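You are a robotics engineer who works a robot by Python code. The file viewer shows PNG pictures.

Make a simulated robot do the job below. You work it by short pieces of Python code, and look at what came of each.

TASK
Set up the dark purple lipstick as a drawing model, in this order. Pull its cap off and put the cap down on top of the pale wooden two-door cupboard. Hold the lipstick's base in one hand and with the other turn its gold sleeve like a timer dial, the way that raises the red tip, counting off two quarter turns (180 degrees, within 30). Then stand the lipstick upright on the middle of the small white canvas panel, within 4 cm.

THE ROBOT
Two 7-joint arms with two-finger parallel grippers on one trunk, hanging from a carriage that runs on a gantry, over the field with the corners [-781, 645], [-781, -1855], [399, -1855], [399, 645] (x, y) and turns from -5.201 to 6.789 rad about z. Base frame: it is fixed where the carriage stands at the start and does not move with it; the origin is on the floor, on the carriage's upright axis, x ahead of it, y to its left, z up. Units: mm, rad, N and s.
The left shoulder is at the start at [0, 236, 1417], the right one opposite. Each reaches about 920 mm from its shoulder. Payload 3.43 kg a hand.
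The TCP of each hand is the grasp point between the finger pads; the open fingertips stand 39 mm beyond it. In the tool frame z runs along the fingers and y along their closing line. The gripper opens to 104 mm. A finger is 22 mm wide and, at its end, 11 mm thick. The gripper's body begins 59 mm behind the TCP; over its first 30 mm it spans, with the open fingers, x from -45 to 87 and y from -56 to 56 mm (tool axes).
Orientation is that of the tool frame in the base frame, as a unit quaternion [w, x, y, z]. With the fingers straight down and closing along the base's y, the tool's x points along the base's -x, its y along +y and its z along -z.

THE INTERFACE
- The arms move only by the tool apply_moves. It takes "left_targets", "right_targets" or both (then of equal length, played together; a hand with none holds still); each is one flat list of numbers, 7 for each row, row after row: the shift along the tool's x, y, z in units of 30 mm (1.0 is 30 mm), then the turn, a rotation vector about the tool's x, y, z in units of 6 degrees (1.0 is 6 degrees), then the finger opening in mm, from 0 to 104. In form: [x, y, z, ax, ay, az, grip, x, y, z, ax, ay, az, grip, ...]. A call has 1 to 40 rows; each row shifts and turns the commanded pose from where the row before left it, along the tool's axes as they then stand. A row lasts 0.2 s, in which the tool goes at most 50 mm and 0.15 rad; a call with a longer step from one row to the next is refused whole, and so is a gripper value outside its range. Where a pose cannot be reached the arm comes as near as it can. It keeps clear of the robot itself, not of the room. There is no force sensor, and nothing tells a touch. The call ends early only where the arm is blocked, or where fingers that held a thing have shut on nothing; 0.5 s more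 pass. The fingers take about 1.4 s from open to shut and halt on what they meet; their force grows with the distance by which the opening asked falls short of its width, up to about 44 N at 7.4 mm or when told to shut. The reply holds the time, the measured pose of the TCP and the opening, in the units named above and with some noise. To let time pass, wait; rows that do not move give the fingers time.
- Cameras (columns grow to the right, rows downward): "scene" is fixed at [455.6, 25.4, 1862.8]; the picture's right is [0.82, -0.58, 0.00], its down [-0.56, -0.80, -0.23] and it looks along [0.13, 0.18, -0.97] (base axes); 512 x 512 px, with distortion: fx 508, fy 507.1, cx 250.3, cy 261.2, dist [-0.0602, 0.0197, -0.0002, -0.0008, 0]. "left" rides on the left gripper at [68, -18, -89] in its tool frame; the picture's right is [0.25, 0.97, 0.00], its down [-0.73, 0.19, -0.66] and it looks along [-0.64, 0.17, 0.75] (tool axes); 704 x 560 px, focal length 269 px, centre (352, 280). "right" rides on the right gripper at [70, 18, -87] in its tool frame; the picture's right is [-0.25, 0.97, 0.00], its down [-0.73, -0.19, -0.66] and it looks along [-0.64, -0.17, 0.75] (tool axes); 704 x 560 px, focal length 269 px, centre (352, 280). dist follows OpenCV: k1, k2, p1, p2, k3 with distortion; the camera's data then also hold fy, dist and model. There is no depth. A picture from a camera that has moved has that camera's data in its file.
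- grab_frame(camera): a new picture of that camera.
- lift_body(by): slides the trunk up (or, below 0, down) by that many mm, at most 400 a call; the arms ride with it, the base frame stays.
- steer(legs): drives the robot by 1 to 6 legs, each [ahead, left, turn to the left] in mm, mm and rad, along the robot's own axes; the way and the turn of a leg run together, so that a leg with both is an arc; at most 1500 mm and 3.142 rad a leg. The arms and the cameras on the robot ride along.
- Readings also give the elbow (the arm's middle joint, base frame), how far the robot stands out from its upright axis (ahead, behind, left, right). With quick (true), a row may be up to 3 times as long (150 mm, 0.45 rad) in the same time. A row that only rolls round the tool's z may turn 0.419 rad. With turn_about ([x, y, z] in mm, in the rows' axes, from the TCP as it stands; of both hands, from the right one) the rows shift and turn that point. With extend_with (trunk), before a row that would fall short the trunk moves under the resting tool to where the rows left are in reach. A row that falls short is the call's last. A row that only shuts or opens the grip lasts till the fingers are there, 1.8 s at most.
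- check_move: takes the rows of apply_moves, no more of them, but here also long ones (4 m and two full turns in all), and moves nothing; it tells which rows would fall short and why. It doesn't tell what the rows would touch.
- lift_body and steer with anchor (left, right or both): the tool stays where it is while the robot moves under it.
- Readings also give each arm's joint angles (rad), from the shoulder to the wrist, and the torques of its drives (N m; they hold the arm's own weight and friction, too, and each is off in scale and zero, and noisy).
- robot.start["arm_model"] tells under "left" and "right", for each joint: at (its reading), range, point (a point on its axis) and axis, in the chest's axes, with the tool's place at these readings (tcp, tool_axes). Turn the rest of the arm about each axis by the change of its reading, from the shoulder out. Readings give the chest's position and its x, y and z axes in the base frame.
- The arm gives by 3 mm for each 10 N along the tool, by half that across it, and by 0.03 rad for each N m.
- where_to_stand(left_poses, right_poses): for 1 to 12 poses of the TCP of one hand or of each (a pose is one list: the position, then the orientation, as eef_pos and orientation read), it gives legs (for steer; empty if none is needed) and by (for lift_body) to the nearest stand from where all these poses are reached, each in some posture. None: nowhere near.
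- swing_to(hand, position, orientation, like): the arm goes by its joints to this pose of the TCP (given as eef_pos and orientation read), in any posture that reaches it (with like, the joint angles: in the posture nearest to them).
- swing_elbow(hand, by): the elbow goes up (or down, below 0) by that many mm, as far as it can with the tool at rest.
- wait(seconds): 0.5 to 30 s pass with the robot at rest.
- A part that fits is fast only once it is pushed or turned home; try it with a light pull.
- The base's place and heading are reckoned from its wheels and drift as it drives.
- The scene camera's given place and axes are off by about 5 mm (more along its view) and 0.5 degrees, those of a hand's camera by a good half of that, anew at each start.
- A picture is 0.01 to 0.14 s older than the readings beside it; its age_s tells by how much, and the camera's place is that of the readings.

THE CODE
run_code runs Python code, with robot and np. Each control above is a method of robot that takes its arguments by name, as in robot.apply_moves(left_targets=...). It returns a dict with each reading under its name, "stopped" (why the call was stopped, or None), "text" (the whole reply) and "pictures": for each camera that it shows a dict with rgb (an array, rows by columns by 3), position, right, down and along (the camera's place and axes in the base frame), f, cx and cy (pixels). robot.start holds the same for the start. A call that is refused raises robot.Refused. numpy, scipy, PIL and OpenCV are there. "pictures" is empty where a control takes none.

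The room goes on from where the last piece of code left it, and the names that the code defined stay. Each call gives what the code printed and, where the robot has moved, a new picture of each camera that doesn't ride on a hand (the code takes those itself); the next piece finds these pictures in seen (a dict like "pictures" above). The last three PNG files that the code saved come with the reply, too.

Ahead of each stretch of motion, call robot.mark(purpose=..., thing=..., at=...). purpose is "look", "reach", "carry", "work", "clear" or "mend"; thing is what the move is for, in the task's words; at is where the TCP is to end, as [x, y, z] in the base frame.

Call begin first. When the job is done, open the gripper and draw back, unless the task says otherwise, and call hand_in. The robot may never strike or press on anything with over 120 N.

Request:
begin()

```text
The code runs in /workdir/runs/start0.
t: 0.0
left_eef_pos: [348.2, 323.7, 1151.4]
left_orientation: [0.0, 0.0, 1.0, 0.0]
left_grip_width: 103.9
left_joint angles: [0.248, -0.901, 1.639, 1.321, 1.847, 2.861, 1.599]
left_joint torques: [0.21, 8.75, 12.12, 12.17, 0.09, -0.01, -0.02]
left_elbow: [8.5, 242.1, 1222.5]
right_eef_pos: [474.4, -35.5, 1114.5]
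right_orientation: [0.0, 0.0, 1.0, 0.0]
right_grip_width: 104.0
right_joint angles: [-0.398, 0.091, 0.819, 1.15, 1.847, 2.861, 2.246]
right_joint torques: [-0.71, 15.71, 15.77, 9.97, -0.03, 0.03, 0.18]
right_elbow: [152.8, -169.7, 1185.2]
trunk travel left (down, up): [-430.0, 210.0]
robot x, y, heading: [-1.0, 1.1, -0.0]
stands out: [538.0, 207.0, 390.0, 329.0]
chest position: [0.6, 1.2, 1416.2]
chest axes: [[1.0, 0.0, 0.0], [0.0, 1.0, 0.0], [0.0, 0.0, 1.0]]
at 0 s; pictures: scene
```

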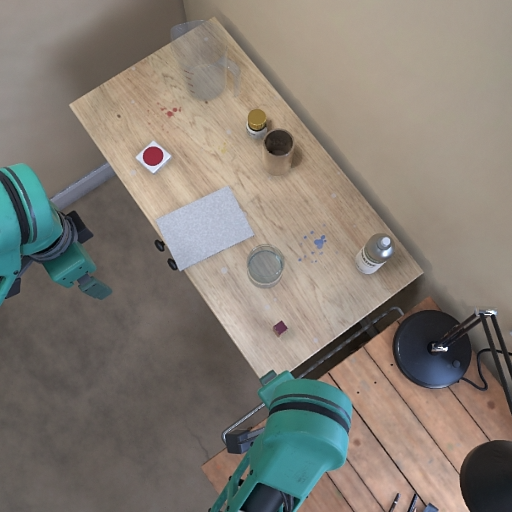

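```python
from PIL import Image
import cv2, json
print(robot.start.keys())
print(robot.start['arm_model'])
s=robot.start['pictures']['scene']
print({k:v for k,v in s.items() if k!='rgb'})
Image.fromarray(s['rgb']).resize((1536,1536),Image.LANCZOS).save('scene_big.png')
P={}
for c in ['left','right']:
    r=robot.grab_frame(camera=c)
    p=r['pictures'][c]; P[c]=p
    print({k:v for k,v in p.items() if k!='rgb'})
    Image.fromarray(p['rgb']).resize((1408,1120),Image.LANCZOS).save(c+'.png')
```

```text
dict_keys(['stopped', 'text', 't', 'left_eef_pos', 'left_orientation', 'left_grip_width', 'left_joint angles', 'left_joint torques', 'left_elbow', 'right_eef_pos', 'right_orientation', 'right_grip_width', 'right_joint angles', 'right_joint torques', 'right_elbow', 'trunk travel left (down, up)', 'robot x, y, heading', 'stands out', 'chest position', 'chest axes', 'pictures', 'arm_model'])
{'left': {'at': [0.24819, -0.90042, 1.63886, 1.32209, 1.84708, 2.8599, 1.5989], 'range': [[-1.8675, 1.8675], [-1.15192, 2.16421], [-0.45379, 1.65806], [0.03491, 2.56563], [-2.86234, 2.86234], [-2.86234, 2.86234], [-3.00197, 3.00197]], 'point': [[0.0, 235.9, 102.8], [0.0, 235.9, 0.0], [-122.8, 204.8, -100.4], [9.6, 238.3, -194.8], [129.8, 268.8, -171.2], [348.9, 324.3, -50.8], [348.9, 324.3, -120.8]], 'axis': [[0.0, 0.0, 1.0], [0.2456, -0.9694, 0.0], [0.2456, -0.9694, 0.0], [0.2456, -0.9694, 0.0], [-0.8555, -0.2168, -0.4703], [-0.8657, 0.0243, 0.4999], [-0.0003, 0.0, 1.0]], 'slides': [False, False, False, False, False, False, False], 'tcp': [348.9, 324.3, -265.2], 'tool_axes': [[-1.0, 0.0, -0.0003], [0.0, 1.0, 0.0], [0.0003, 0.0, -1.0]]}, 'right': {'at': [-0.39863, 0.09093, 0.81891, 1.1507, 1.84691, 2.8599, 2.24572], 'range': [[-1.8675, 1.8675], [-1.15192, 2.16421], [-0.45379, 1.65806], [0.03491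, 2.56563], [-2.86234, 2.86234], [-2.86234, 2.86234], [-3.00197, 3.00197]], 'point': [[0.0, -235.9, 102.8], [0.0, -235.9, 0.0], [13.5, -230.2, -161.0], [152.4, -171.7, -230.7], [266.7, -123.6, -207.1], [474.9, -35.8, -86.7], [475.0, -35.8, -156.7]], 'axis': [[0.0, 0.0, -1.0], [0.3882, -0.9216, 0.0], [0.3882, -0.9216, 0.0], [0.3882, -0.9216, 0.0], [0.8133, 0.3426, 0.4703], [0.6762, 0.541, -0.5], [0.0002, 0.0001, -1.0]], 'slides': [False, False, False, False, False, False, False], 'tcp': [475.0, -35.8, -301.2], 'tool_axes': [[-1.0, 0.0, -0.0002], [0.0, 1.0, 0.0001], [0.0002, 0.0001, -1.0]]}}
{'position': array([ 455.6,   25.4, 1862.8]), 'right': array([ 0.8173, -0.5763,  0.    ]), 'down': array([-0.5613, -0.7961, -0.2263]), 'along': array([ 0.1304,  0.1849, -0.9741]), 'f': 508.0, 'cx': 250.3, 'cy': 261.2, 'fy': 507.1, 'dist': array([-0.0602,  0.0197, -0.0002, -0.0008,  0.    ]), 'model': 'radial', 'age_s': 0.03}
{'position': array([ 280.8,  306.2, 1241.8]), 'right': array([-2.518e-01,  9.678e-01,  2.000e-04]), 'down': array([0.7294, 0.1896, 0.6573]), 'along': array([ 0.6361,  0.1656, -0.7537]), 'f': 268.7, 'cx': 352.0, 'cy': 280.0, 'age_s': 0.027}
{'position': array([ 404. ,  -17.5, 1203.5]), 'right': array([ 0.2522,  0.9677, -0.0013]), 'down': array([ 0.7291, -0.1891,  0.6577]), 'along': array([ 0.6362, -0.1669, -0.7533]), 'f': 268.7, 'cx': 352.0, 'cy': 280.0, 'age_s': 0.023}
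at 0 s; pictures: scene_big.png, left.png, right.png
```

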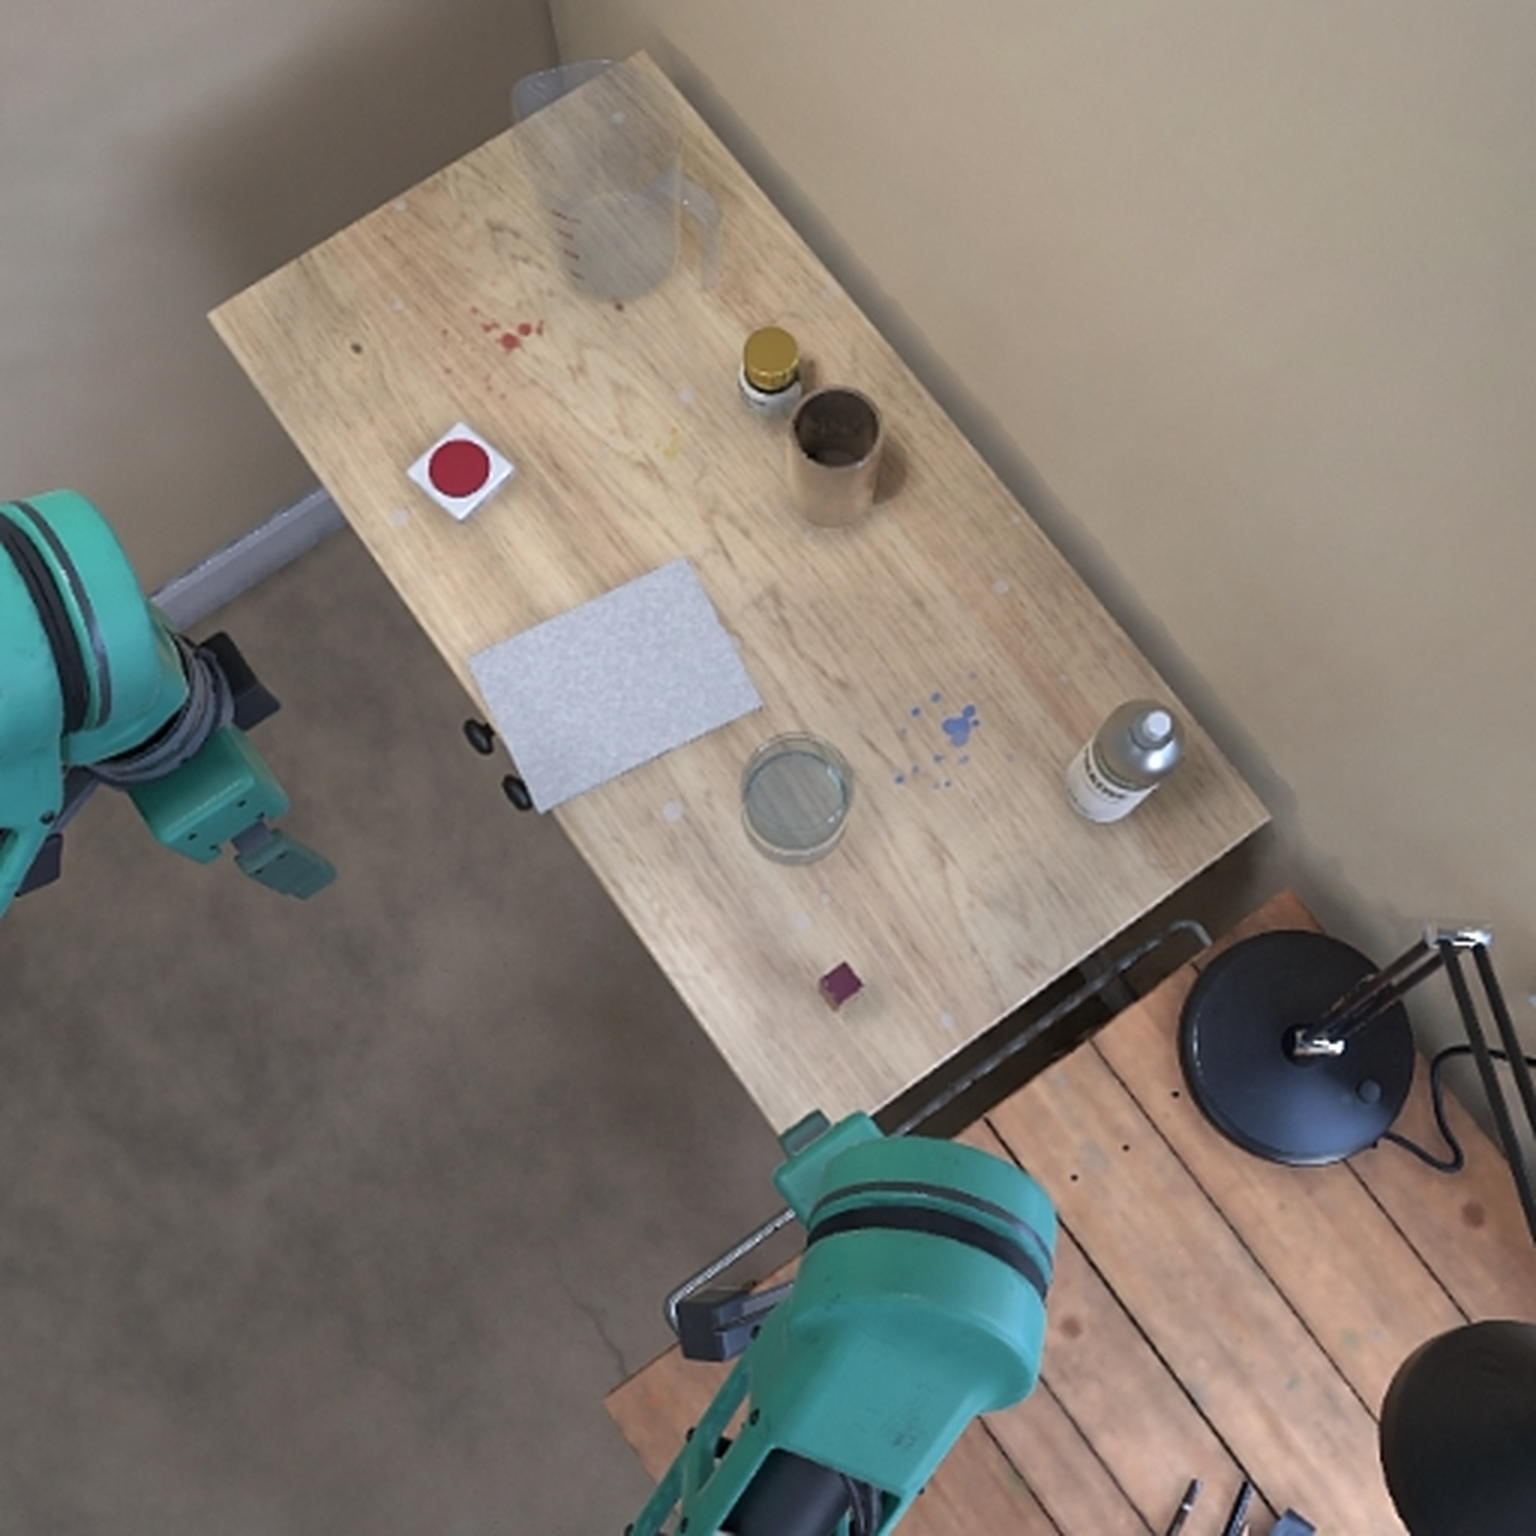

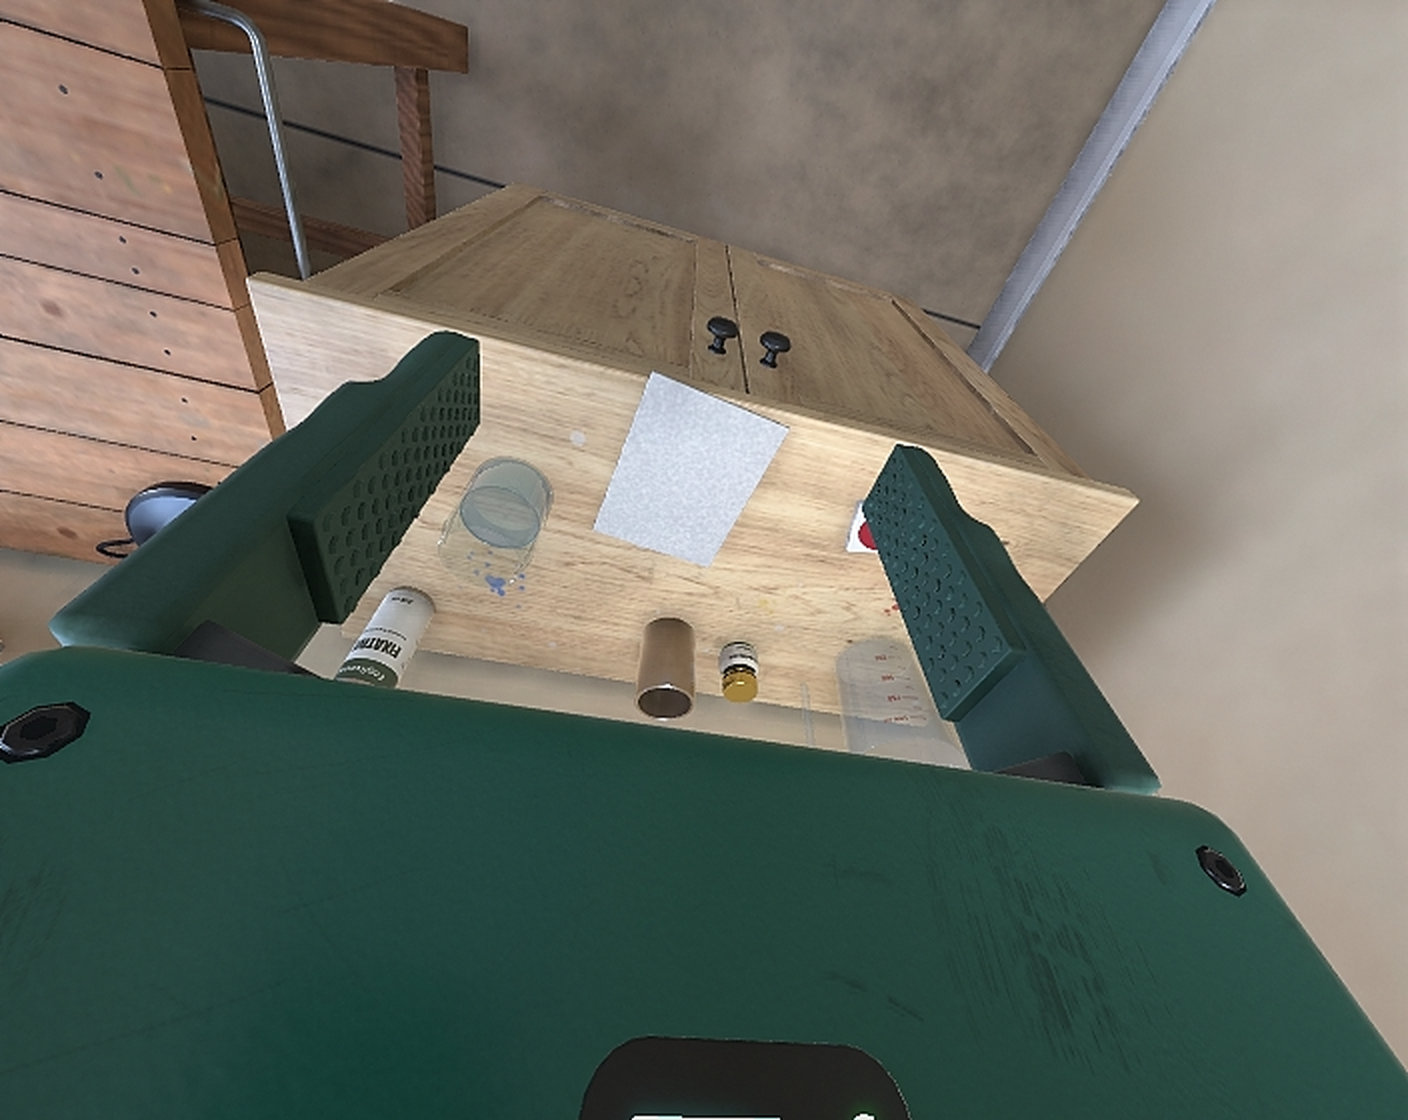

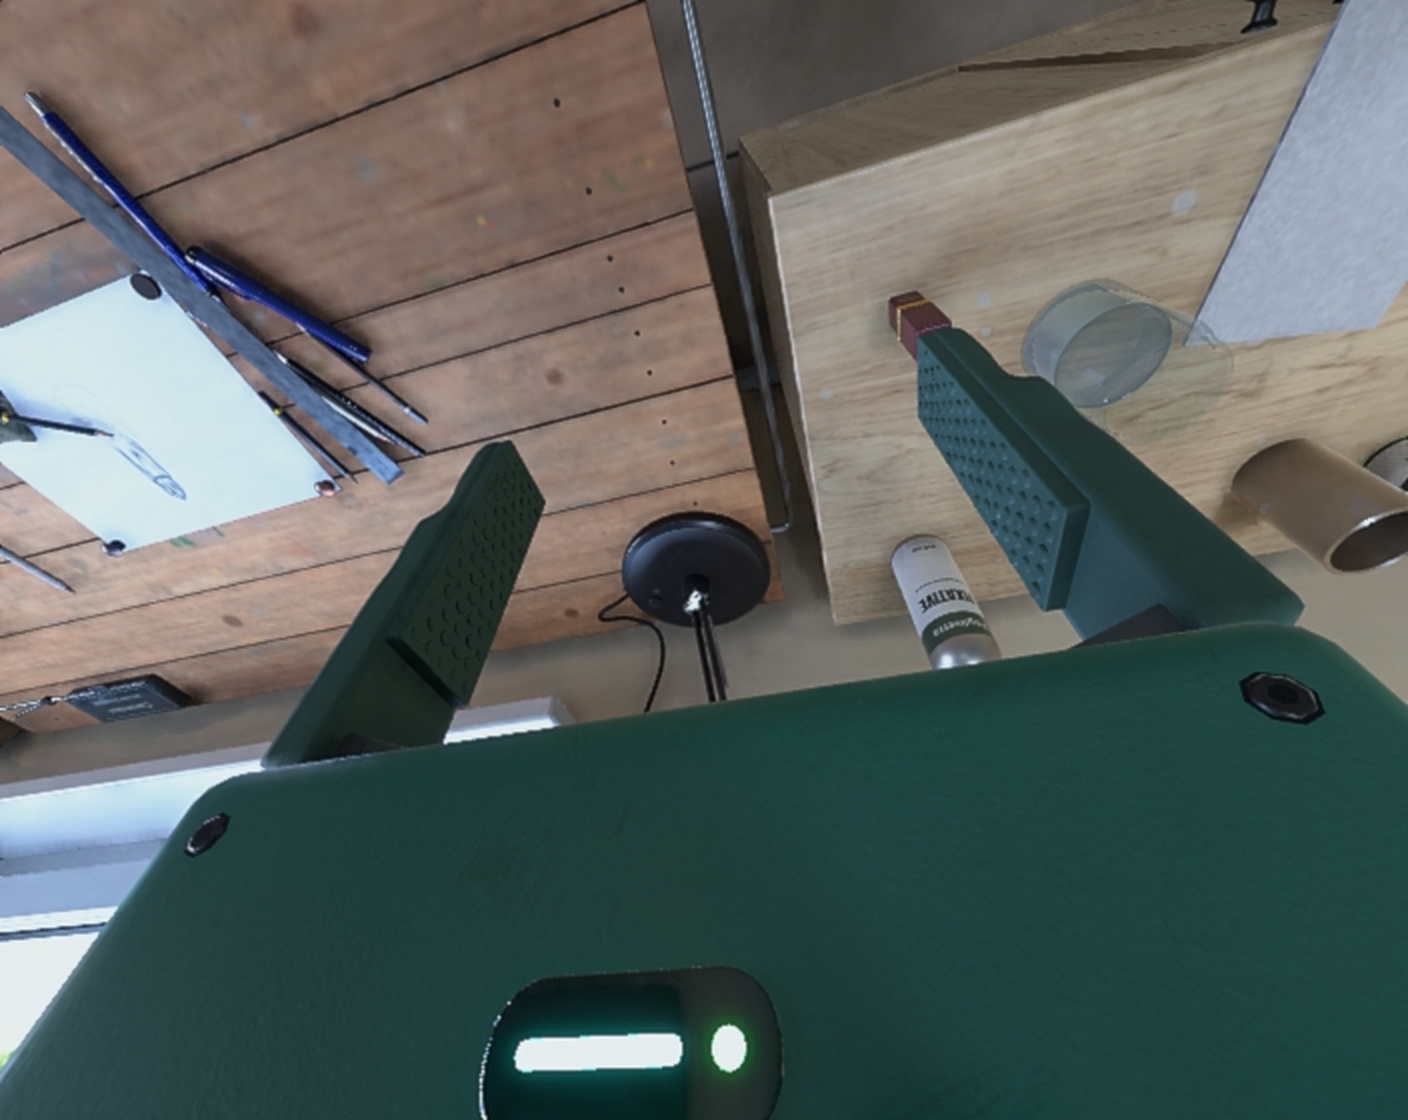

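```python
from scipy.spatial.transform import Rotation as Rot
def ray(p,u,v):
    if 'dist' in p and p.get('dist') is not None:
        K=np.array([[p['f'],0,p['cx']],[0,p.get('fy',p['f']),p['cy']],[0,0,1]])
        x,y=cv2.undistortPoints(np.array([[[u,v]]],float),K,np.array(p['dist']))[0,0]
    else:
        x,y=(u-p['cx'])/p['f'],(v-p['cy'])/p['f']
    d=np.array(p['right'])*x+np.array(p['down'])*y+np.array(p['along'])
    return np.array(p['position'],float),d/np.linalg.norm(d)
def proj(p,X):
    X=np.atleast_2d(np.array(X,float))-np.array(p['position'])
    c=np.stack([X@np.array(p['right']),X@np.array(p['down']),X@np.array(p['along'])],1)
    x,y=c[:,0]/c[:,2],c[:,1]/c[:,2]
    if 'dist' in p and p.get('dist') is not None:
        k1,k2,p1,p2,k3=p['dist']; r2=x*x+y*y; f=1+k1*r2+k2*r2*r2+k3*r2**3
        x,y=x*f+2*p1*x*y+p2*(r2+2*x*x), y*f+p1*(r2+2*y*y)+2*p2*x*y
    return np.stack([p['cx']+p['f']*x,p['cy']+p.get('fy',p['f'])*y],1)
def tri(*rs):
    A=np.zeros((3,3));b=np.zeros(3)
    for o,d in rs:
        M=np.eye(3)-np.outer(d,d);A+=M;b+=M@o
    X=np.linalg.solve(A,b)
    return X.round(1),[round(float(np.linalg.norm(np.cross(X-o,d))),1) for o,d in rs]
def onz(p,u,v,z):
    o,d=ray(p,u,v); return (o+d*(z-o[2])/d[2]).round(1)
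def crop(p,u0,v0,u1,v1,k,name,pts=None):
    im=cv2.resize(p['rgb'][v0:v1,u0:u1],None,fx=k,fy=k,interpolation=cv2.INTER_CUBIC).copy()
    if pts is not None:
        for q in pts:
            cv2.circle(im,(int((q[0]+.5-u0)*k),int((q[1]+.5-v0)*k)),3,(0,255,0),-1)
    Image.fromarray(im).save(name)
S=s;L=P['left'];R=P['right']
def sp(u,v): return ray(S,u/3-.5,v/3-.5)
def lp(u,v): return ray(L,u/2-.5,v/2-.5)
def rp(u,v): return ray(R,u/2-.5,v/2-.5)
print('canvas', tri(sp(468,661),lp(789,428)), tri(sp(541,812),lp(652,373)), tri(sp(763,706),lp(594,528),rp(1185,345)), tri(sp(687,557),lp(709,566),rp(1375,328)))
print('corner', tri(sp(208,316),lp(1139,500)), tri(sp(1270,820),rp(835,624)), tri(lp(248,277),rp(771,197)))
crop(S,260,308,300,348,24,'a.png'); crop(R,430,130,500,200,14,'b.png')
```

```text
canvas (array([483. , 432.4, 792.4]), [6.0, 6.0]) (array([465.4, 304.6, 788.3]), [4.1, 4.1]) (array([631.6, 277.9, 807. ]), [10.1, 3.3, 8.4]) (array([650.9, 403.1, 809. ]), [10.5, 4.1, 7.8])
corner (array([463.4, 774.6, 816.3]), [6.4, 6.4]) (array([891.5,   1. , 784. ]), [9.6, 9.6]) (array([461.8,   9.1, 810.3]), [1.1, 1.1])
at 0 s; pictures: a.png, b.png
```

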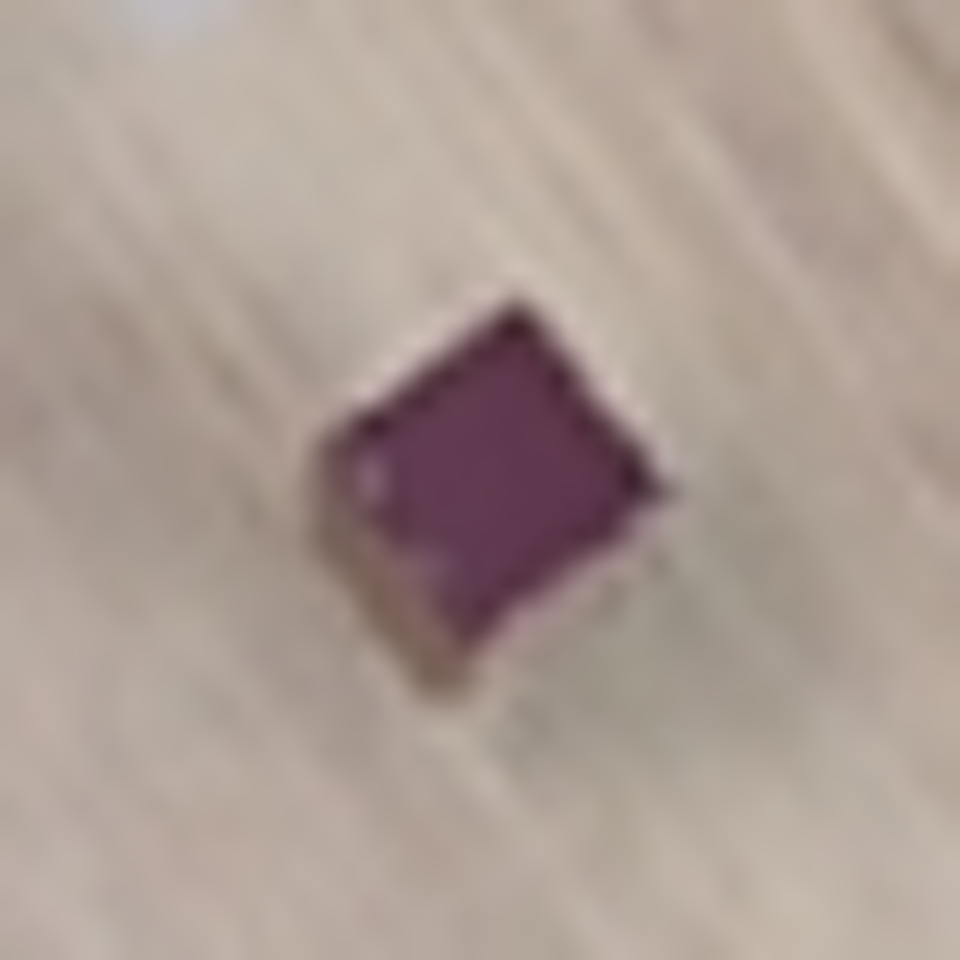

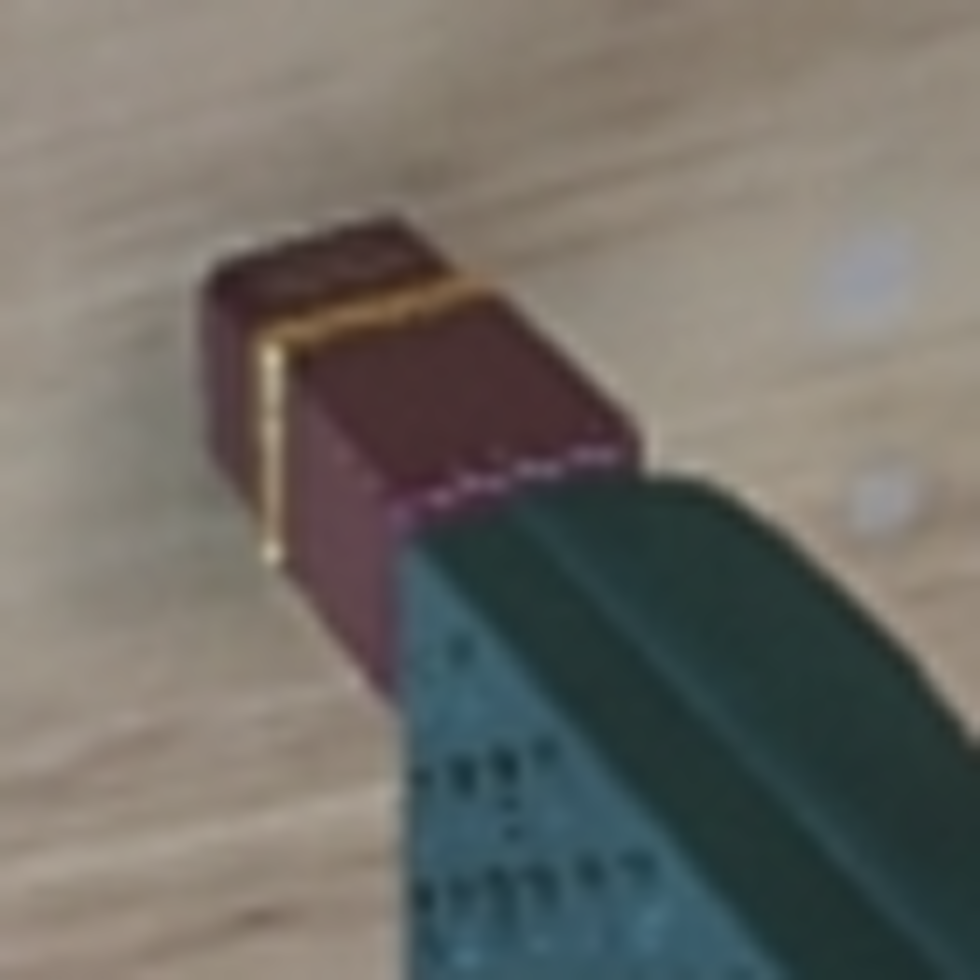

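```python
from scipy.optimize import least_squares
def adj(p,x):
    q=dict(p); Rm=Rot.from_rotvec(x[3:6]).as_matrix()
    q['position']=np.array(p['position'])+x[:3]
    for k in ['right','down','along']: q[k]=Rm@np.array(p[k])
    return q
obs=[ # scene(3x), left(2x), right(2x), dz
((468,661),(789,428),None,3),((541,812),(652,373),None,3),((763,706),(594,528),(1185,345),3),((687,557),(709,566),(1375,328),3),
((208,316),(1139,500),None,0),((1270,820),None,(835,624),0),(None,(248,277),(771,197),0),
((672,811),(577,438),(1184,203),0),((800,920),None,(983,298),0),((826,899),None,(986,331),0),((947,1021),None,(826,394),0),((958,730),(496,584),None,0)]
def res(x):
    cams=[adj(S,x[0:6]),adj(L,x[6:12]),adj(R,x[12:18])]; z=x[18]; r=[]
    for i,o in enumerate(obs):
        X=[x[19+2*i],x[20+2*i],z+o[3]]
        for c,k,uv in zip(cams,[3,2,2],o[:3]):
            if uv: r+=list((proj(c,X)[0]-(np.array(uv)/k-.5))/0.5)
    r+=list(x[0:3]/5)+list(x[3:6]/0.007)+list(x[6:9]/2.5)+list(x[9:12]/0.005)+list(x[12:15]/2.5)+list(x[15:18]/0.005)
    return np.array(r)
x0=np.zeros(19+2*len(obs)); x0[18]=805
for i,o in enumerate(obs):
    x0[19+2*i:21+2*i]=(onz(S,o[0][0]/3,o[0][1]/3,805) if o[0] else onz(L,o[1][0]/2,o[1][1]/2,805))[:2]
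sol=least_squares(res,x0,x_scale='jac'); x=sol.x
np.set_printoptions(suppress=True,precision=3,linewidth=150)
print(x[:18].reshape(3,6),x[18],np.sqrt(np.diag(np.linalg.inv(sol.jac.T@sol.jac)))[18:23]); print(x[19:].reshape(-1,2)); print(sol.fun.round(1))
S2,L2,R2=adj(S,x[0:6]),adj(L,x[6:12]),adj(R,x[12:18]); zt=x[18]; xS=x[0:6].copy()
def cr(u0,v0,k,u,v): return (u0+u/k-.5,v0+v/k-.5)
print('base corners',[onz(R2,*cr(430,130,14,*q),zt) for q in [(200,275),(400,215),(208,460)]])
print('top',tri(ray(S2,*cr(260,308,24,465,655)),ray(R2,*cr(430,130,14,395,512))),tri(ray(S2,*cr(260,308,24,330,445)),ray(R2,*cr(430,130,14,645,440))))
for z in [880,900]:
  print([onz(S2,*cr(260,308,24,*q),z) for q in [(465,655),(330,445),(520,295),(668,490)]])
```

```text
[[-1.99   2.325 -1.045  0.009  0.005 -0.001]
 [-0.121  0.678 -1.795 -0.001  0.005  0.003]
 [ 0.619 -1.259  2.056 -0.005 -0.005 -0.003]] 802.0163521108702 [4.185 2.556 3.203 2.389 2.533]
[[475.366 434.983]
 [457.364 309.098]
 [630.611 282.278]
 [651.201 408.962]
 [461.695 795.508]
 [877.244   4.477]
 [464.829   5.964]
 [533.998 255.988]
 [561.32  139.134]
 [585.098 142.245]
 [603.723  24.691]
 [736.652 186.643]]
[-0.1 -0.3 -0.2 -0.1  0.7 -0.2  0.3 -0.5 -0.3 -0.1 -0.5  0.4  0.1 -0.1 -0.5 -0.2 -0.4  0.8 -0.2 -0.4 -0.  -0.1 -0.1 -0.1 -0.5 -0.  -0.2  0.6 -0.4
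  0.8  0.  -0.5  0.8  0.2  1.  -0.3 -0.3 -0.2  0.   1.3  0.8  0.5 -0.7  0.  -0.2  0.4 -0.4 -0.2 -0.3  0.2  0.8 -0.6  0.3 -1.4 -0.4  0.5 -0.2  1.3
  0.6 -0.1 -0.   0.3 -0.7 -0.1  0.9  0.6  0.2 -0.5  0.8 -1.1 -1.  -0.5]
base corners [array([545. ,  74.8, 802. ]), array([544.3,  94.2, 802. ]), array([563.4,  75. , 802. ])]
top (array([542. ,  72.7, 877.4]), [0.1, 0.1]) (array([542.9,  93.4, 874.5]), [0.5, 0.5])
[array([541.7,  72.7, 880. ]), array([542.7,  92.6, 880. ]), array([562.3,  93.5, 880. ]), array([562.8,  73.9, 880. ])]
[array([539.9,  71.7, 900. ]), array([540.9,  91.3, 900. ]), array([560.1,  92.2, 900. ]), array([560.5,  73. , 900. ])]
at 0 s; pictures: none, as the robot has not moved
```

```python
def sp(u,v): return ray(S2,u/3-.5,v/3-.5)
def lp(u,v): return ray(L2,u/2-.5,v/2-.5)
def rp(u,v): return ray(R2,u/2-.5,v/2-.5)
vert=lambda x,y:(np.array([x,y,0.]),np.array([0,0,1.]))
print('band',tri(ray(R2,*cr(430,130,14,270,340)),vert(544,74)))
print('glass rim',tri(sp(798,787),lp(483,552),rp(1165,370)),'water',tri(sp(797,799),lp(499,517),rp(1113,356)))
print('draw table dots',tri(sp(1074,1177),rp(609,258)),tri(sp(1126,1147),rp(637,333)))
print('lamp base',tri(sp(1297,1045),rp(696,572)))
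print('table corner',onz(S2,606/3,1402/3,760))
print('spray',onz(S2,1103/3,787/3,zt),'cup',onz(S2,835/3,488/3,zt),'paint',onz(S2,460/3,470/3,zt+10))
AM=robot.start['arm_model']
def fk(h,q):
    m=AM[h]; T=np.eye(4); pts=[]
    for i in range(7):
        p=np.array(m['point'][i]); a=np.array(m['axis'][i]); a=a/np.linalg.norm(a)
        pts.append(T[:3,:3]@p+T[:3,3])
        Rm=Rot.from_rotvec(a*(q[i]-m['at'][i])).as_matrix(); Ti=np.eye(4); Ti[:3,:3]=Rm; Ti[:3,3]=p-Rm@p; T=T@Ti
    return T[:3,:3]@np.array(m['tcp'])+T[:3,3], T[:3,:3]@np.array(m['tool_axes']).T, np.array(pts)
def q2R(q): return Rot.from_quat([q[1],q[2],q[3],q[0]]).as_matrix()
def R2q(Rm):
    q=Rot.from_matrix(Rm).as_quat(); return [float(q[3]),float(q[0]),float(q[1]),float(q[2])]
def ik(h,p,Rm,q0,chest):
    lo,hi=np.array(AM[h]['range']).T
    def f(q):
        a,b,_=fk(h,q); return np.r_[(a+chest-p),300*Rot.from_matrix(b@Rm.T).as_rotvec(),1.0*(q-q0)]
    s_=least_squares(f,np.clip(q0,lo+1e-3,hi-1e-3),bounds=(lo,hi)); return s_.x,np.linalg.norm(s_.fun[:6]).round(1)
Rdown=np.diag([-1.,1,-1])
Rz=lambda d:Rot.from_euler('z',d,degrees=True).as_matrix()
def Rside(yaw,tilt=0):
    z=np.array([np.cos(np.radians(tilt)),0,-np.sin(np.radians(tilt))]); x=np.array([np.sin(np.radians(tilt)),0,np.cos(np.radians(tilt))])
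    return Rz(yaw)@np.stack([x,np.cross(z,x),z],1)
st=robot.start
for cz in [1416,1300]:
    ch=np.array([0,0,cz]); print(cz)
    for p in [(553,84,886),(510,80,980),(554,359,880),(630,80,860)]:
        print('L',p,ik('left',np.array(p),Rdown,np.array(st['left_joint angles']),ch))
    for yaw in [90,60,45]:
        print('R',yaw,ik('right',np.array([500,60,900]),Rside(yaw),np.array(st['right_joint angles']),ch))
```

```text
band (array([543.7,  74.5, 828.3]), [0.6, 0.6])
glass rim (array([597.4, 203.4, 900.4]), [4.8, 2.9, 7.0]) water (array([601.8, 203.1, 852.1]), [1.9, 1.2, 1.7])
draw table dots (array([ 594.3, -166.1,  463.2]), [67.6, 67.6]) (array([ 797.5, -260.4,  -77.8]), [33.2, 33.2])
lamp base (array([ 808.3, -138.2,  749. ]), [0.2, 0.2])
table corner [264.2 -51.3 760. ]
spray [795.1  91.1 802. ] cup [774.4 389.1 802. ] paint [551.7 560.7 812. ]
1416
L (553, 84, 886) (array([-0.268,  0.371,  0.481,  0.586,  2.611,  1.73 ,  2.879]), np.float64(0.0))
L (510, 80, 980) (array([-0.297,  0.044,  0.83 ,  0.836,  2.415,  2.116,  2.712]), np.float64(0.0))
L (554, 359, 880) (array([0.219, 0.34 , 0.508, 0.581, 2.617, 1.717, 2.398]), np.float64(0.0))
L (630, 80, 860) (array([-0.242,  1.077, -0.226,  0.332,  2.762,  1.349,  3.002]), np.float64(23.2))
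R 90 (array([ 0.031,  0.775, -0.228,  0.656,  2.862,  2.862,  2.901]), np.float64(267.7))
R 60 (array([ 0.184,  0.579, -0.228,  0.966,  2.862,  2.862,  3.002]), np.float64(383.1))
R 45 (array([ 0.295,  0.444, -0.227,  1.133,  2.862,  2.862,  3.002]), np.float64(442.4))
1300
L (553, 84, 886) (array([-0.268,  0.252,  0.728,  0.733,  2.413,  2.12 ,  2.681]), np.float64(0.0))
L (510, 80, 980) (array([-0.297,  0.074,  0.96 ,  0.921,  2.114,  2.555,  2.41 ]), np.float64(0.0))
L (554, 359, 880) (array([0.219, 0.212, 0.77 , 0.718, 2.424, 2.1  , 2.206]), np.float64(0.0))
L (630, 80, 860) (array([-0.243,  0.815,  0.23 ,  0.45 ,  2.577,  1.806,  2.819]), np.float64(0.1))
R 90 (array([-0.026,  0.954, -0.227,  0.581,  2.862,  2.862,  3.002]), np.float64(254.6))
R 60 (array([0.132, 0.372, 0.589, 0.416, 2.862, 2.862, 3.002]), np.float64(379.1))
R 45 (array([0.25 , 0.038, 0.942, 0.429, 2.862, 2.862, 3.002]), np.float64(440.9))
at 0 s; pictures: none, as the robot has not moved
```

```python
ch=np.array([0,0,1300])
rng=np.random.default_rng(0)
def allik(h,p,Rm,ch,qa):
    out=[]
    for q5 in [-2,0,2]:
      for q6 in [-1.6,1.6]:
        for q7 in [-2,0,2]:
            q,e=ik(h,np.array(p),Rm,np.r_[qa,q5,q6,q7],ch)
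            if e<1:
                q,e=ik(h,np.array(p),Rm,np.r_[qa,q[4:]],ch)
                if not any(np.abs(q-o).max()<0.5 for o in out): out.append(q)
    return out
for yaw in [90,60,45]:
  for roll in [0,180]:
    print(yaw,roll)
    for q in allik('right',[500,60,920],Rside(yaw)@Rz(roll),ch,np.array([-.2,.1,.6,1.0])): print('   ',q,(fk('right',q)[2][3]+ch).round())
print(robot.where_to_stand(right_poses=[[500,60,920]+R2q(Rside(90))],left_poses=[[553,84,886]+R2q(Rdown),[554,359,880]+R2q(Rdown)]))
```

```text
90 0
    [-0.162  0.141  0.444  0.803 -2.056  1.694 -2.272] [ 141. -213. 1026.]
    [-0.161  0.14   0.448  0.799  2.116 -1.694  1.899] [ 141. -213. 1026.]
90 180
    [-0.162  0.141  0.442  0.804 -2.056  1.694  0.87 ] [ 141. -213. 1026.]
    [-0.161  0.14   0.445  0.802  2.116 -1.694 -1.242] [ 141. -213. 1026.]
60 0
    [-0.274 -0.274  0.56   1.171 -1.695  0.909 -1.972] [  37. -226. 1000.]
    [-0.273 -0.271  0.554  1.176  1.924 -0.91   1.651] [  37. -226.  999.]
60 180
    [-0.274 -0.272  0.555  1.175 -1.696  0.909  1.171] [  36. -226.  999.]
    [-0.273 -0.272  0.557  1.174  1.925 -0.91  -1.491] [  37. -226. 1000.]
45 0
    [-0.393 -0.374  0.551  1.288 -1.44   0.469 -1.96 ] [   6. -233.  997.]
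    [-0.392 -0.356  0.514  1.314  1.924 -0.469  1.435] [   6. -234.  995.]
45 180
    [-0.393 -0.366  0.535  1.299 -1.447  0.469  1.189] [   6. -234.  996.]
    [-0.392 -0.366  0.536  1.299  1.932 -0.47  -1.714] [   6. -233.  996.]
{'stopped': None, 'text': 'legs: [[75.0, 0.0, 0.0]]\nby: -200.0', 'legs': [[75.0, 0.0, 0.0]], 'by': -200.0, 'pictures': {}}
at 0 s; pictures: scene
```

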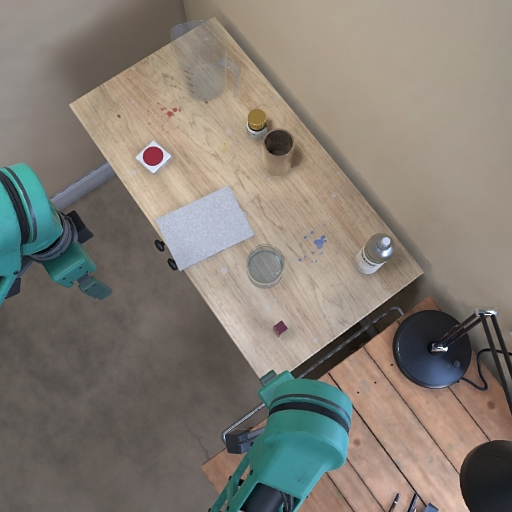

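```python
H=np.array([490.,50,900]); RR=Rside(60); uR=RR[:,2]
stand=H-85*uR
ch=np.array([0,0,1296])
q0=np.array(st['right_joint angles']); q1,e=ik('right',stand,RR,np.array([-.35,-.2,.6,1.2,1.92,-.9,1.65]),ch); print(q1,e,stand)
for t in np.linspace(0,1,11):
    p,Rm,pts=fk('right',q0+(q1-q0)*t); print((p+ch+39*Rm[:,2]).round(),(pts[5]+ch).round(),(pts[3]+ch).round(),Rm[:,0].round(2))
```

```text
[-0.077 -0.483  0.56   1.34   1.987 -1.146  1.698] 0.0 [447.5   -23.612 900.   ]
[475. -36. 956.] [ 475.  -36. 1209.] [ 152. -172. 1065.] [-1.  0.  0.]
[ 518. -120.  932.] [ 475.  -54. 1174.] [ 140. -182. 1052.] [-0.96 -0.25 -0.1 ]
[ 564. -185.  931.] [ 471.  -72. 1139.] [ 126. -192. 1041.] [-0.85 -0.51 -0.1 ]
[ 609. -225.  944.] [ 465.  -91. 1104.] [ 110. -201. 1030.] [-0.68 -0.73 -0.01]
[ 647. -236.  963.] [ 455. -110. 1071.] [  94. -210. 1021.] [-0.48 -0.86  0.17]
[ 672. -220.  979.] [ 443. -128. 1039.] [  76. -217. 1013.] [-0.26 -0.89  0.38]
[ 678. -183.  988.] [ 428. -147. 1008.] [  57. -224. 1006.] [-0.07 -0.81  0.59]
[ 661. -131.  984.] [ 410. -164.  978.] [  38. -229. 1001.] [ 0.07 -0.64  0.77]
[619. -76. 967.] [ 389. -180.  951.] [  17. -233.  997.] [ 0.13 -0.42  0.9 ]
[553. -26. 938.] [ 366. -196.  924.] [  -4. -236.  995.] [ 0.1  -0.19  0.98]
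[467.  10. 900.] [ 340. -209.  900.] [ -25. -238.  994.] [-0. -0.  1.]
at 0 s; pictures: none, as the robot has not moved
```

```python
from scipy.interpolate import CubicSpline, PchipInterpolator
from scipy.spatial.transform import Slerp
cur=dict(robot.start)
def upd(r,show=True):
    global cur
    cur={**cur,**{k:v for k,v in r.items() if k!='pictures'}}
    if show:
        print('t',cur['t'],'stopped',r.get('stopped'),'chest',cur['chest position'])
        for h in ['left','right']:
            Rm=q2R(cur[h+'_orientation']); print(' ',h,cur[h+'_eef_pos'],'x',Rm[:,0].round(3),'z',Rm[:,2].round(3),'g',cur[h+'_grip_width'],'\n     q',cur[h+'_joint angles'],'tq',cur[h+'_joint torques'])
    return r
def pose(h): return np.array(cur[h+'_eef_pos'],float),q2R(cur[h+'_orientation'])
def torows(p0,R0,seq):
    rows=[]
    for p,Rm,g in seq:
        rows+=list(R0.T@(p-p0)/30)+list(np.degrees(Rot.from_matrix(R0.T@Rm).as_rotvec())/6)+[float(g)]
        p0,R0=p,Rm
    return [float(v) for v in rows]
def bez(pts,t):
    pts=[np.array(p,float) for p in pts]
    while len(pts)>1: pts=[a+(b-a)*t for a,b in zip(pts[:-1],pts[1:])]
    return pts[0]
def ease(t): return 0.35*t+0.65*(0.5-0.5*np.cos(np.pi*t))
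def path(p0,R0,ctrl,R1,g,n):
    sl=Slerp([0,1],Rot.from_matrix(np.stack([R0,R1])))
    T=np.linspace(0,1,200); C=np.array([bez([p0]+list(ctrl),t) for t in T]); A=np.r_[0,np.cumsum(np.linalg.norm(np.diff(C,axis=0),axis=1)+1e-9)]; A/=A[-1]
    return [(bez([p0]+list(ctrl),np.interp(ease(i/n),A,T)),sl(min(1,ease(i/n))).as_matrix(),g) for i in range(1,n+1)]
def rows(h,ctrl,R1,g,n):
    p0,R0=pose(h); return torows(p0,R0,path(p0,R0,ctrl,R1,g,n))
def snap(c,name=None,k=2):
    p=robot.grab_frame(camera=c)['pictures'][c]
    if name: Image.fromarray(cv2.resize(p['rgb'],None,fx=k,fy=k,interpolation=cv2.INTER_CUBIC)).save(name)
    return p
robot.mark(purpose='reach',thing='dark purple lipstick',at=[553,84,960])
upd(robot.lift_body(by=-120))
ch=np.array(cur['chest position'])
qm=np.array([-0.2,-0.6,1.05,1.38,2.0,2.3,2.2]); pm,Rm_,pts=fk('right',qm); pm=pm+ch; print(pm,Rm_[:,2],pts[5]+ch)
for t in np.linspace(0,1,6):
    p,Rm,pts=fk('right',qm+(q1-qm)*t); tip=p+ch+39*Rm[:,2]; print(tip.round(),(pts[5]+ch).round(),proj(S2,tip).round())
rl=rows('left',[(553,84,1031),(553,84,975)],Rdown,56,11); rr=rows('right',[pm],Rm_,56,11)
print(robot.check_move(left_targets=rl,right_targets=rr)['text'])
```

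```text
t 2.0 stopped None chest [0.3, 0.3, 1300.2]
  left [348.9, 323.0, 1031.0] x [-1.  0.  0.] z [ 0.  0. -1.] g 103.9 
     q [0.248, -0.887, 1.614, 1.333, 1.845, 2.862, 1.595] tq [0.28, 9.52, 12.07, 12.59, 0.17, -0.13, 0.01]
  right [475.5, -35.9, 996.6] x [-1.  0.  0.] z [ 0.  0. -1.] g 104.0 
     q [-0.398, 0.105, 0.775, 1.182, 1.841, 2.866, 2.239] tq [-0.79, 16.31, 15.89, 10.41, 0.11, -0.07, 0.2]
[ 390.419 -219.222  892.188] [ 0.053 -0.282 -0.958] [ 379.012 -158.758 1097.673]
[ 392. -230.  855.] [ 379. -159. 1098.] [[309. 517.]]
[ 492. -303.  875.] [ 378. -169. 1057.] [[378. 520.]]
[ 580. -290.  923.] [ 373. -179. 1017.] [[420. 490.]]
[ 618. -202.  958.] [ 366. -189.  978.] [[411. 436.]]
[579. -83. 953.] [ 355. -199.  941.] [[351. 391.]]
[467.  10. 904.] [ 341. -209.  904.] [[267. 385.]]
every row is in reach
at 2 s; pictures: scene
```

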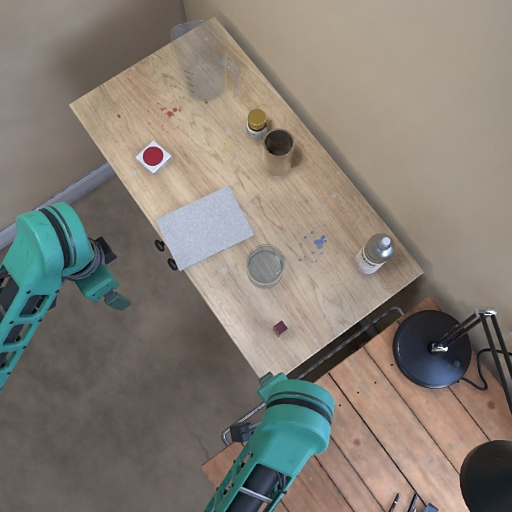

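```python
L1=snap('left','left.png'); R1=snap('right','right.png')
qm=np.array([-0.25,-0.9,1.2,1.58,1.95,2.4,2.2]); pm,Rm_,pts=fk('right',qm); pm=pm+ch; print(pm,Rm_[:,2],pts[5]+ch)
for t in np.linspace(0,1,9):
    p,Rm,pts=fk('right',qm+(q1-qm)*t); tip=p+ch+39*Rm[:,2]; print(tip.round(),(pts[5]+ch).round(),proj(S2,tip).round())
rl=rows('left',[(553,84,1031),(553,84,975)],Rdown,56,11); rr=rows('right',[pm],Rm_,56,11)
print(robot.check_move(left_targets=rl,right_targets=rr)['text'])
```

```text
[ 329.266 -210.154  928.267] [ 0.056 -0.259 -0.964] [ 317.22  -154.606 1135.099]
[ 331. -220.  891.] [ 317. -155. 1135.] [[280. 538.]]
[ 399. -278.  893.] [ 324. -160. 1105.] [[330. 544.]]
[ 469. -304.  914.] [ 330. -166. 1075.] [[373. 535.]]
[ 531. -295.  941.] [ 335. -173. 1045.] [[402. 512.]]
[ 575. -253.  964.] [ 338. -180. 1016.] [[411. 477.]]
[ 594. -187.  975.] [ 341. -187.  987.] [[398. 438.]]
[ 581. -111.  968.] [ 342. -194.  959.] [[363. 405.]]
[537. -41. 944.] [ 342. -202.  931.] [[316. 386.]]
[467.  10. 904.] [ 341. -209.  904.] [[267. 385.]]
every row is in reach
at 2 s; pictures: scene, left.png, right.png
```

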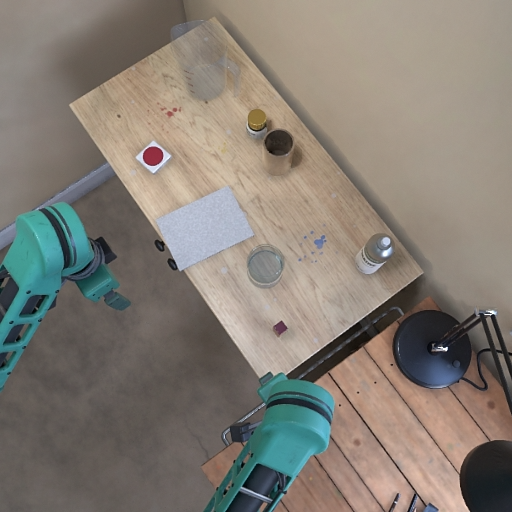

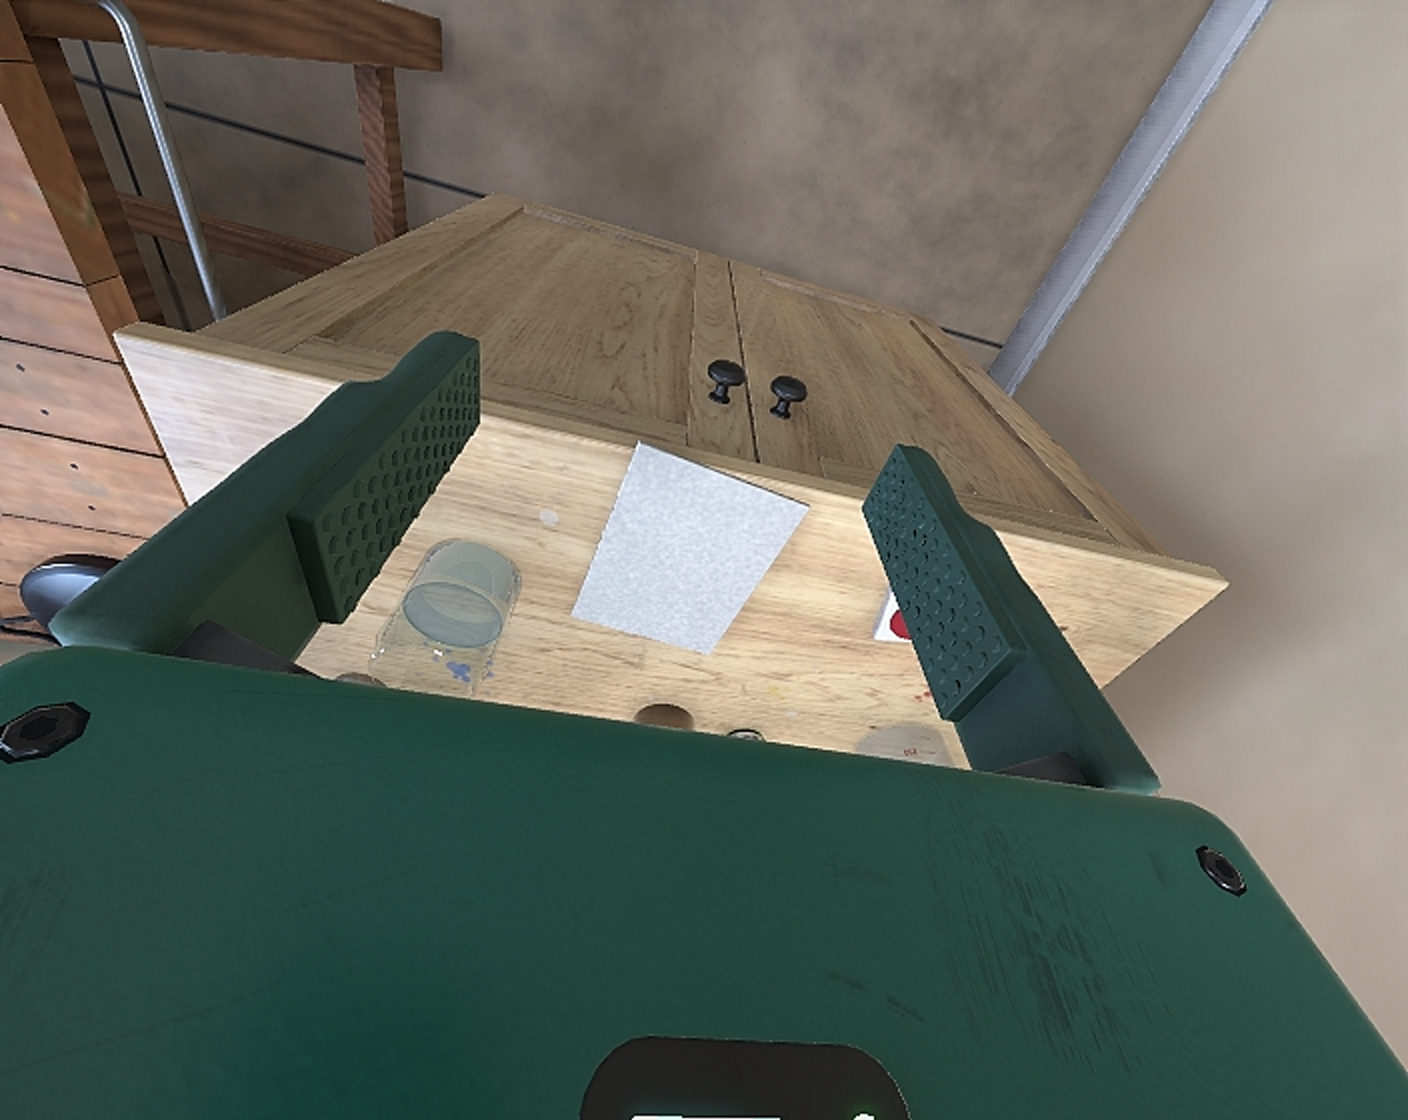

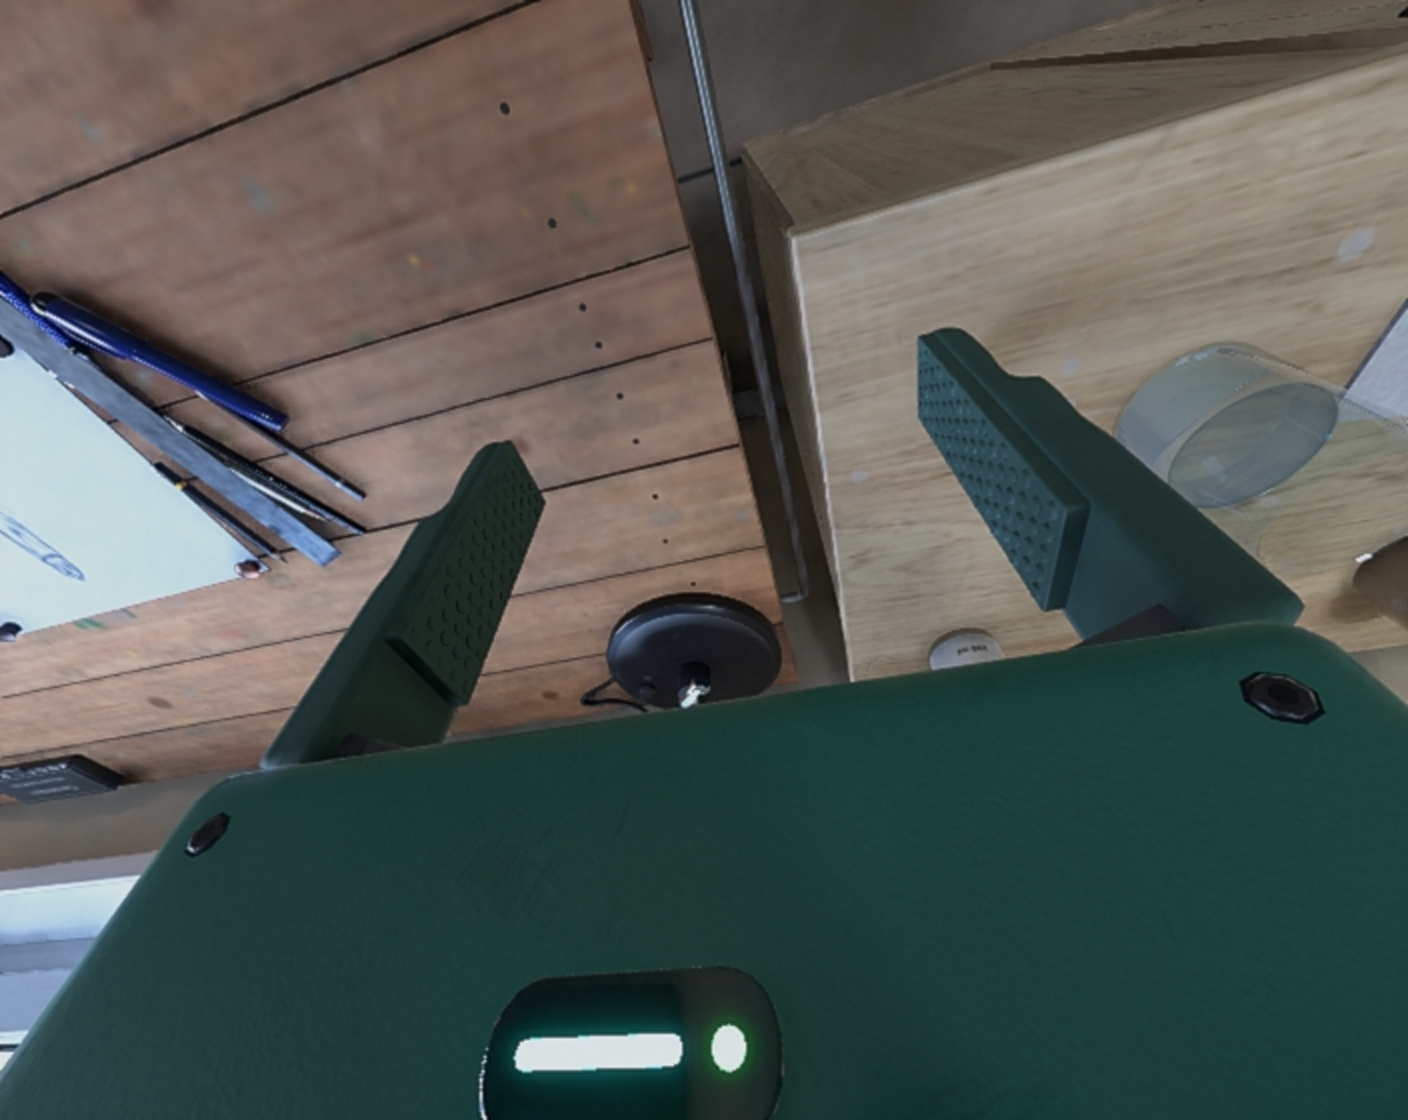

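```python
robot.mark(purpose='reach',thing='dark purple lipstick',at=[553,84,945])
rl=rows('left',[(553,84,1031),(553,84,945)],Rdown,50,12); rr=rows('right',[pm],Rm_,50,12)
r=upd(robot.apply_moves(left_targets=rl,right_targets=rr))
q0=np.array(cur['right_joint angles']); ch=np.array(cur['chest position'])
for t in np.linspace(0,1,9):
    p,Rm,pts=fk('right',q0+(q1-q0)*t); tip=p+ch+39*Rm[:,2]; print(tip.round(),(pts[5]+ch).round(),proj(S2,tip).round())
La=snap('left','left.png')
```

```text
t 4.9 stopped None chest [0.5, 0.3, 1300.2]
  left [553.7, 85.3, 945.1] x [-1.    -0.     0.002] z [-0.002  0.002 -1.   ] g 50.1 
     q [-0.267, 0.349, 0.548, 0.993, 2.208, 2.429, 2.478] tq [0.26, 22.95, 13.3, 12.7, 0.28, -0.07, -0.02]
  right [328.6, -209.6, 927.3] x [-0.981 -0.194 -0.007] z [ 0.057 -0.253 -0.966] g 50.1 
     q [-0.246, -0.649, 0.819, 1.812, 1.791, 2.602, 2.014] tq [-0.83, 4.01, 11.87, 10.12, -0.35, -0.23, 0.12]
[ 332. -220.  890.] [ 317. -156. 1134.] [[280. 538.]]
[ 391. -289.  897.] [ 327. -161. 1106.] [[331. 553.]]
[ 460. -323.  922.] [ 335. -166. 1077.] [[377. 550.]]
[ 525. -317.  951.] [ 341. -173. 1048.] [[410. 527.]]
[ 576. -273.  974.] [ 345. -179. 1019.] [[421. 489.]]
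[ 600. -203.  982.] [ 347. -187.  990.] [[407. 445.]]
[ 589. -121.  972.] [ 347. -194.  961.] [[371. 407.]]
[543. -45. 945.] [ 345. -201.  932.] [[320. 385.]]
[468.  10. 904.] [ 341. -209.  904.] [[267. 385.]]
at 5 s; pictures: scene, left.png
```

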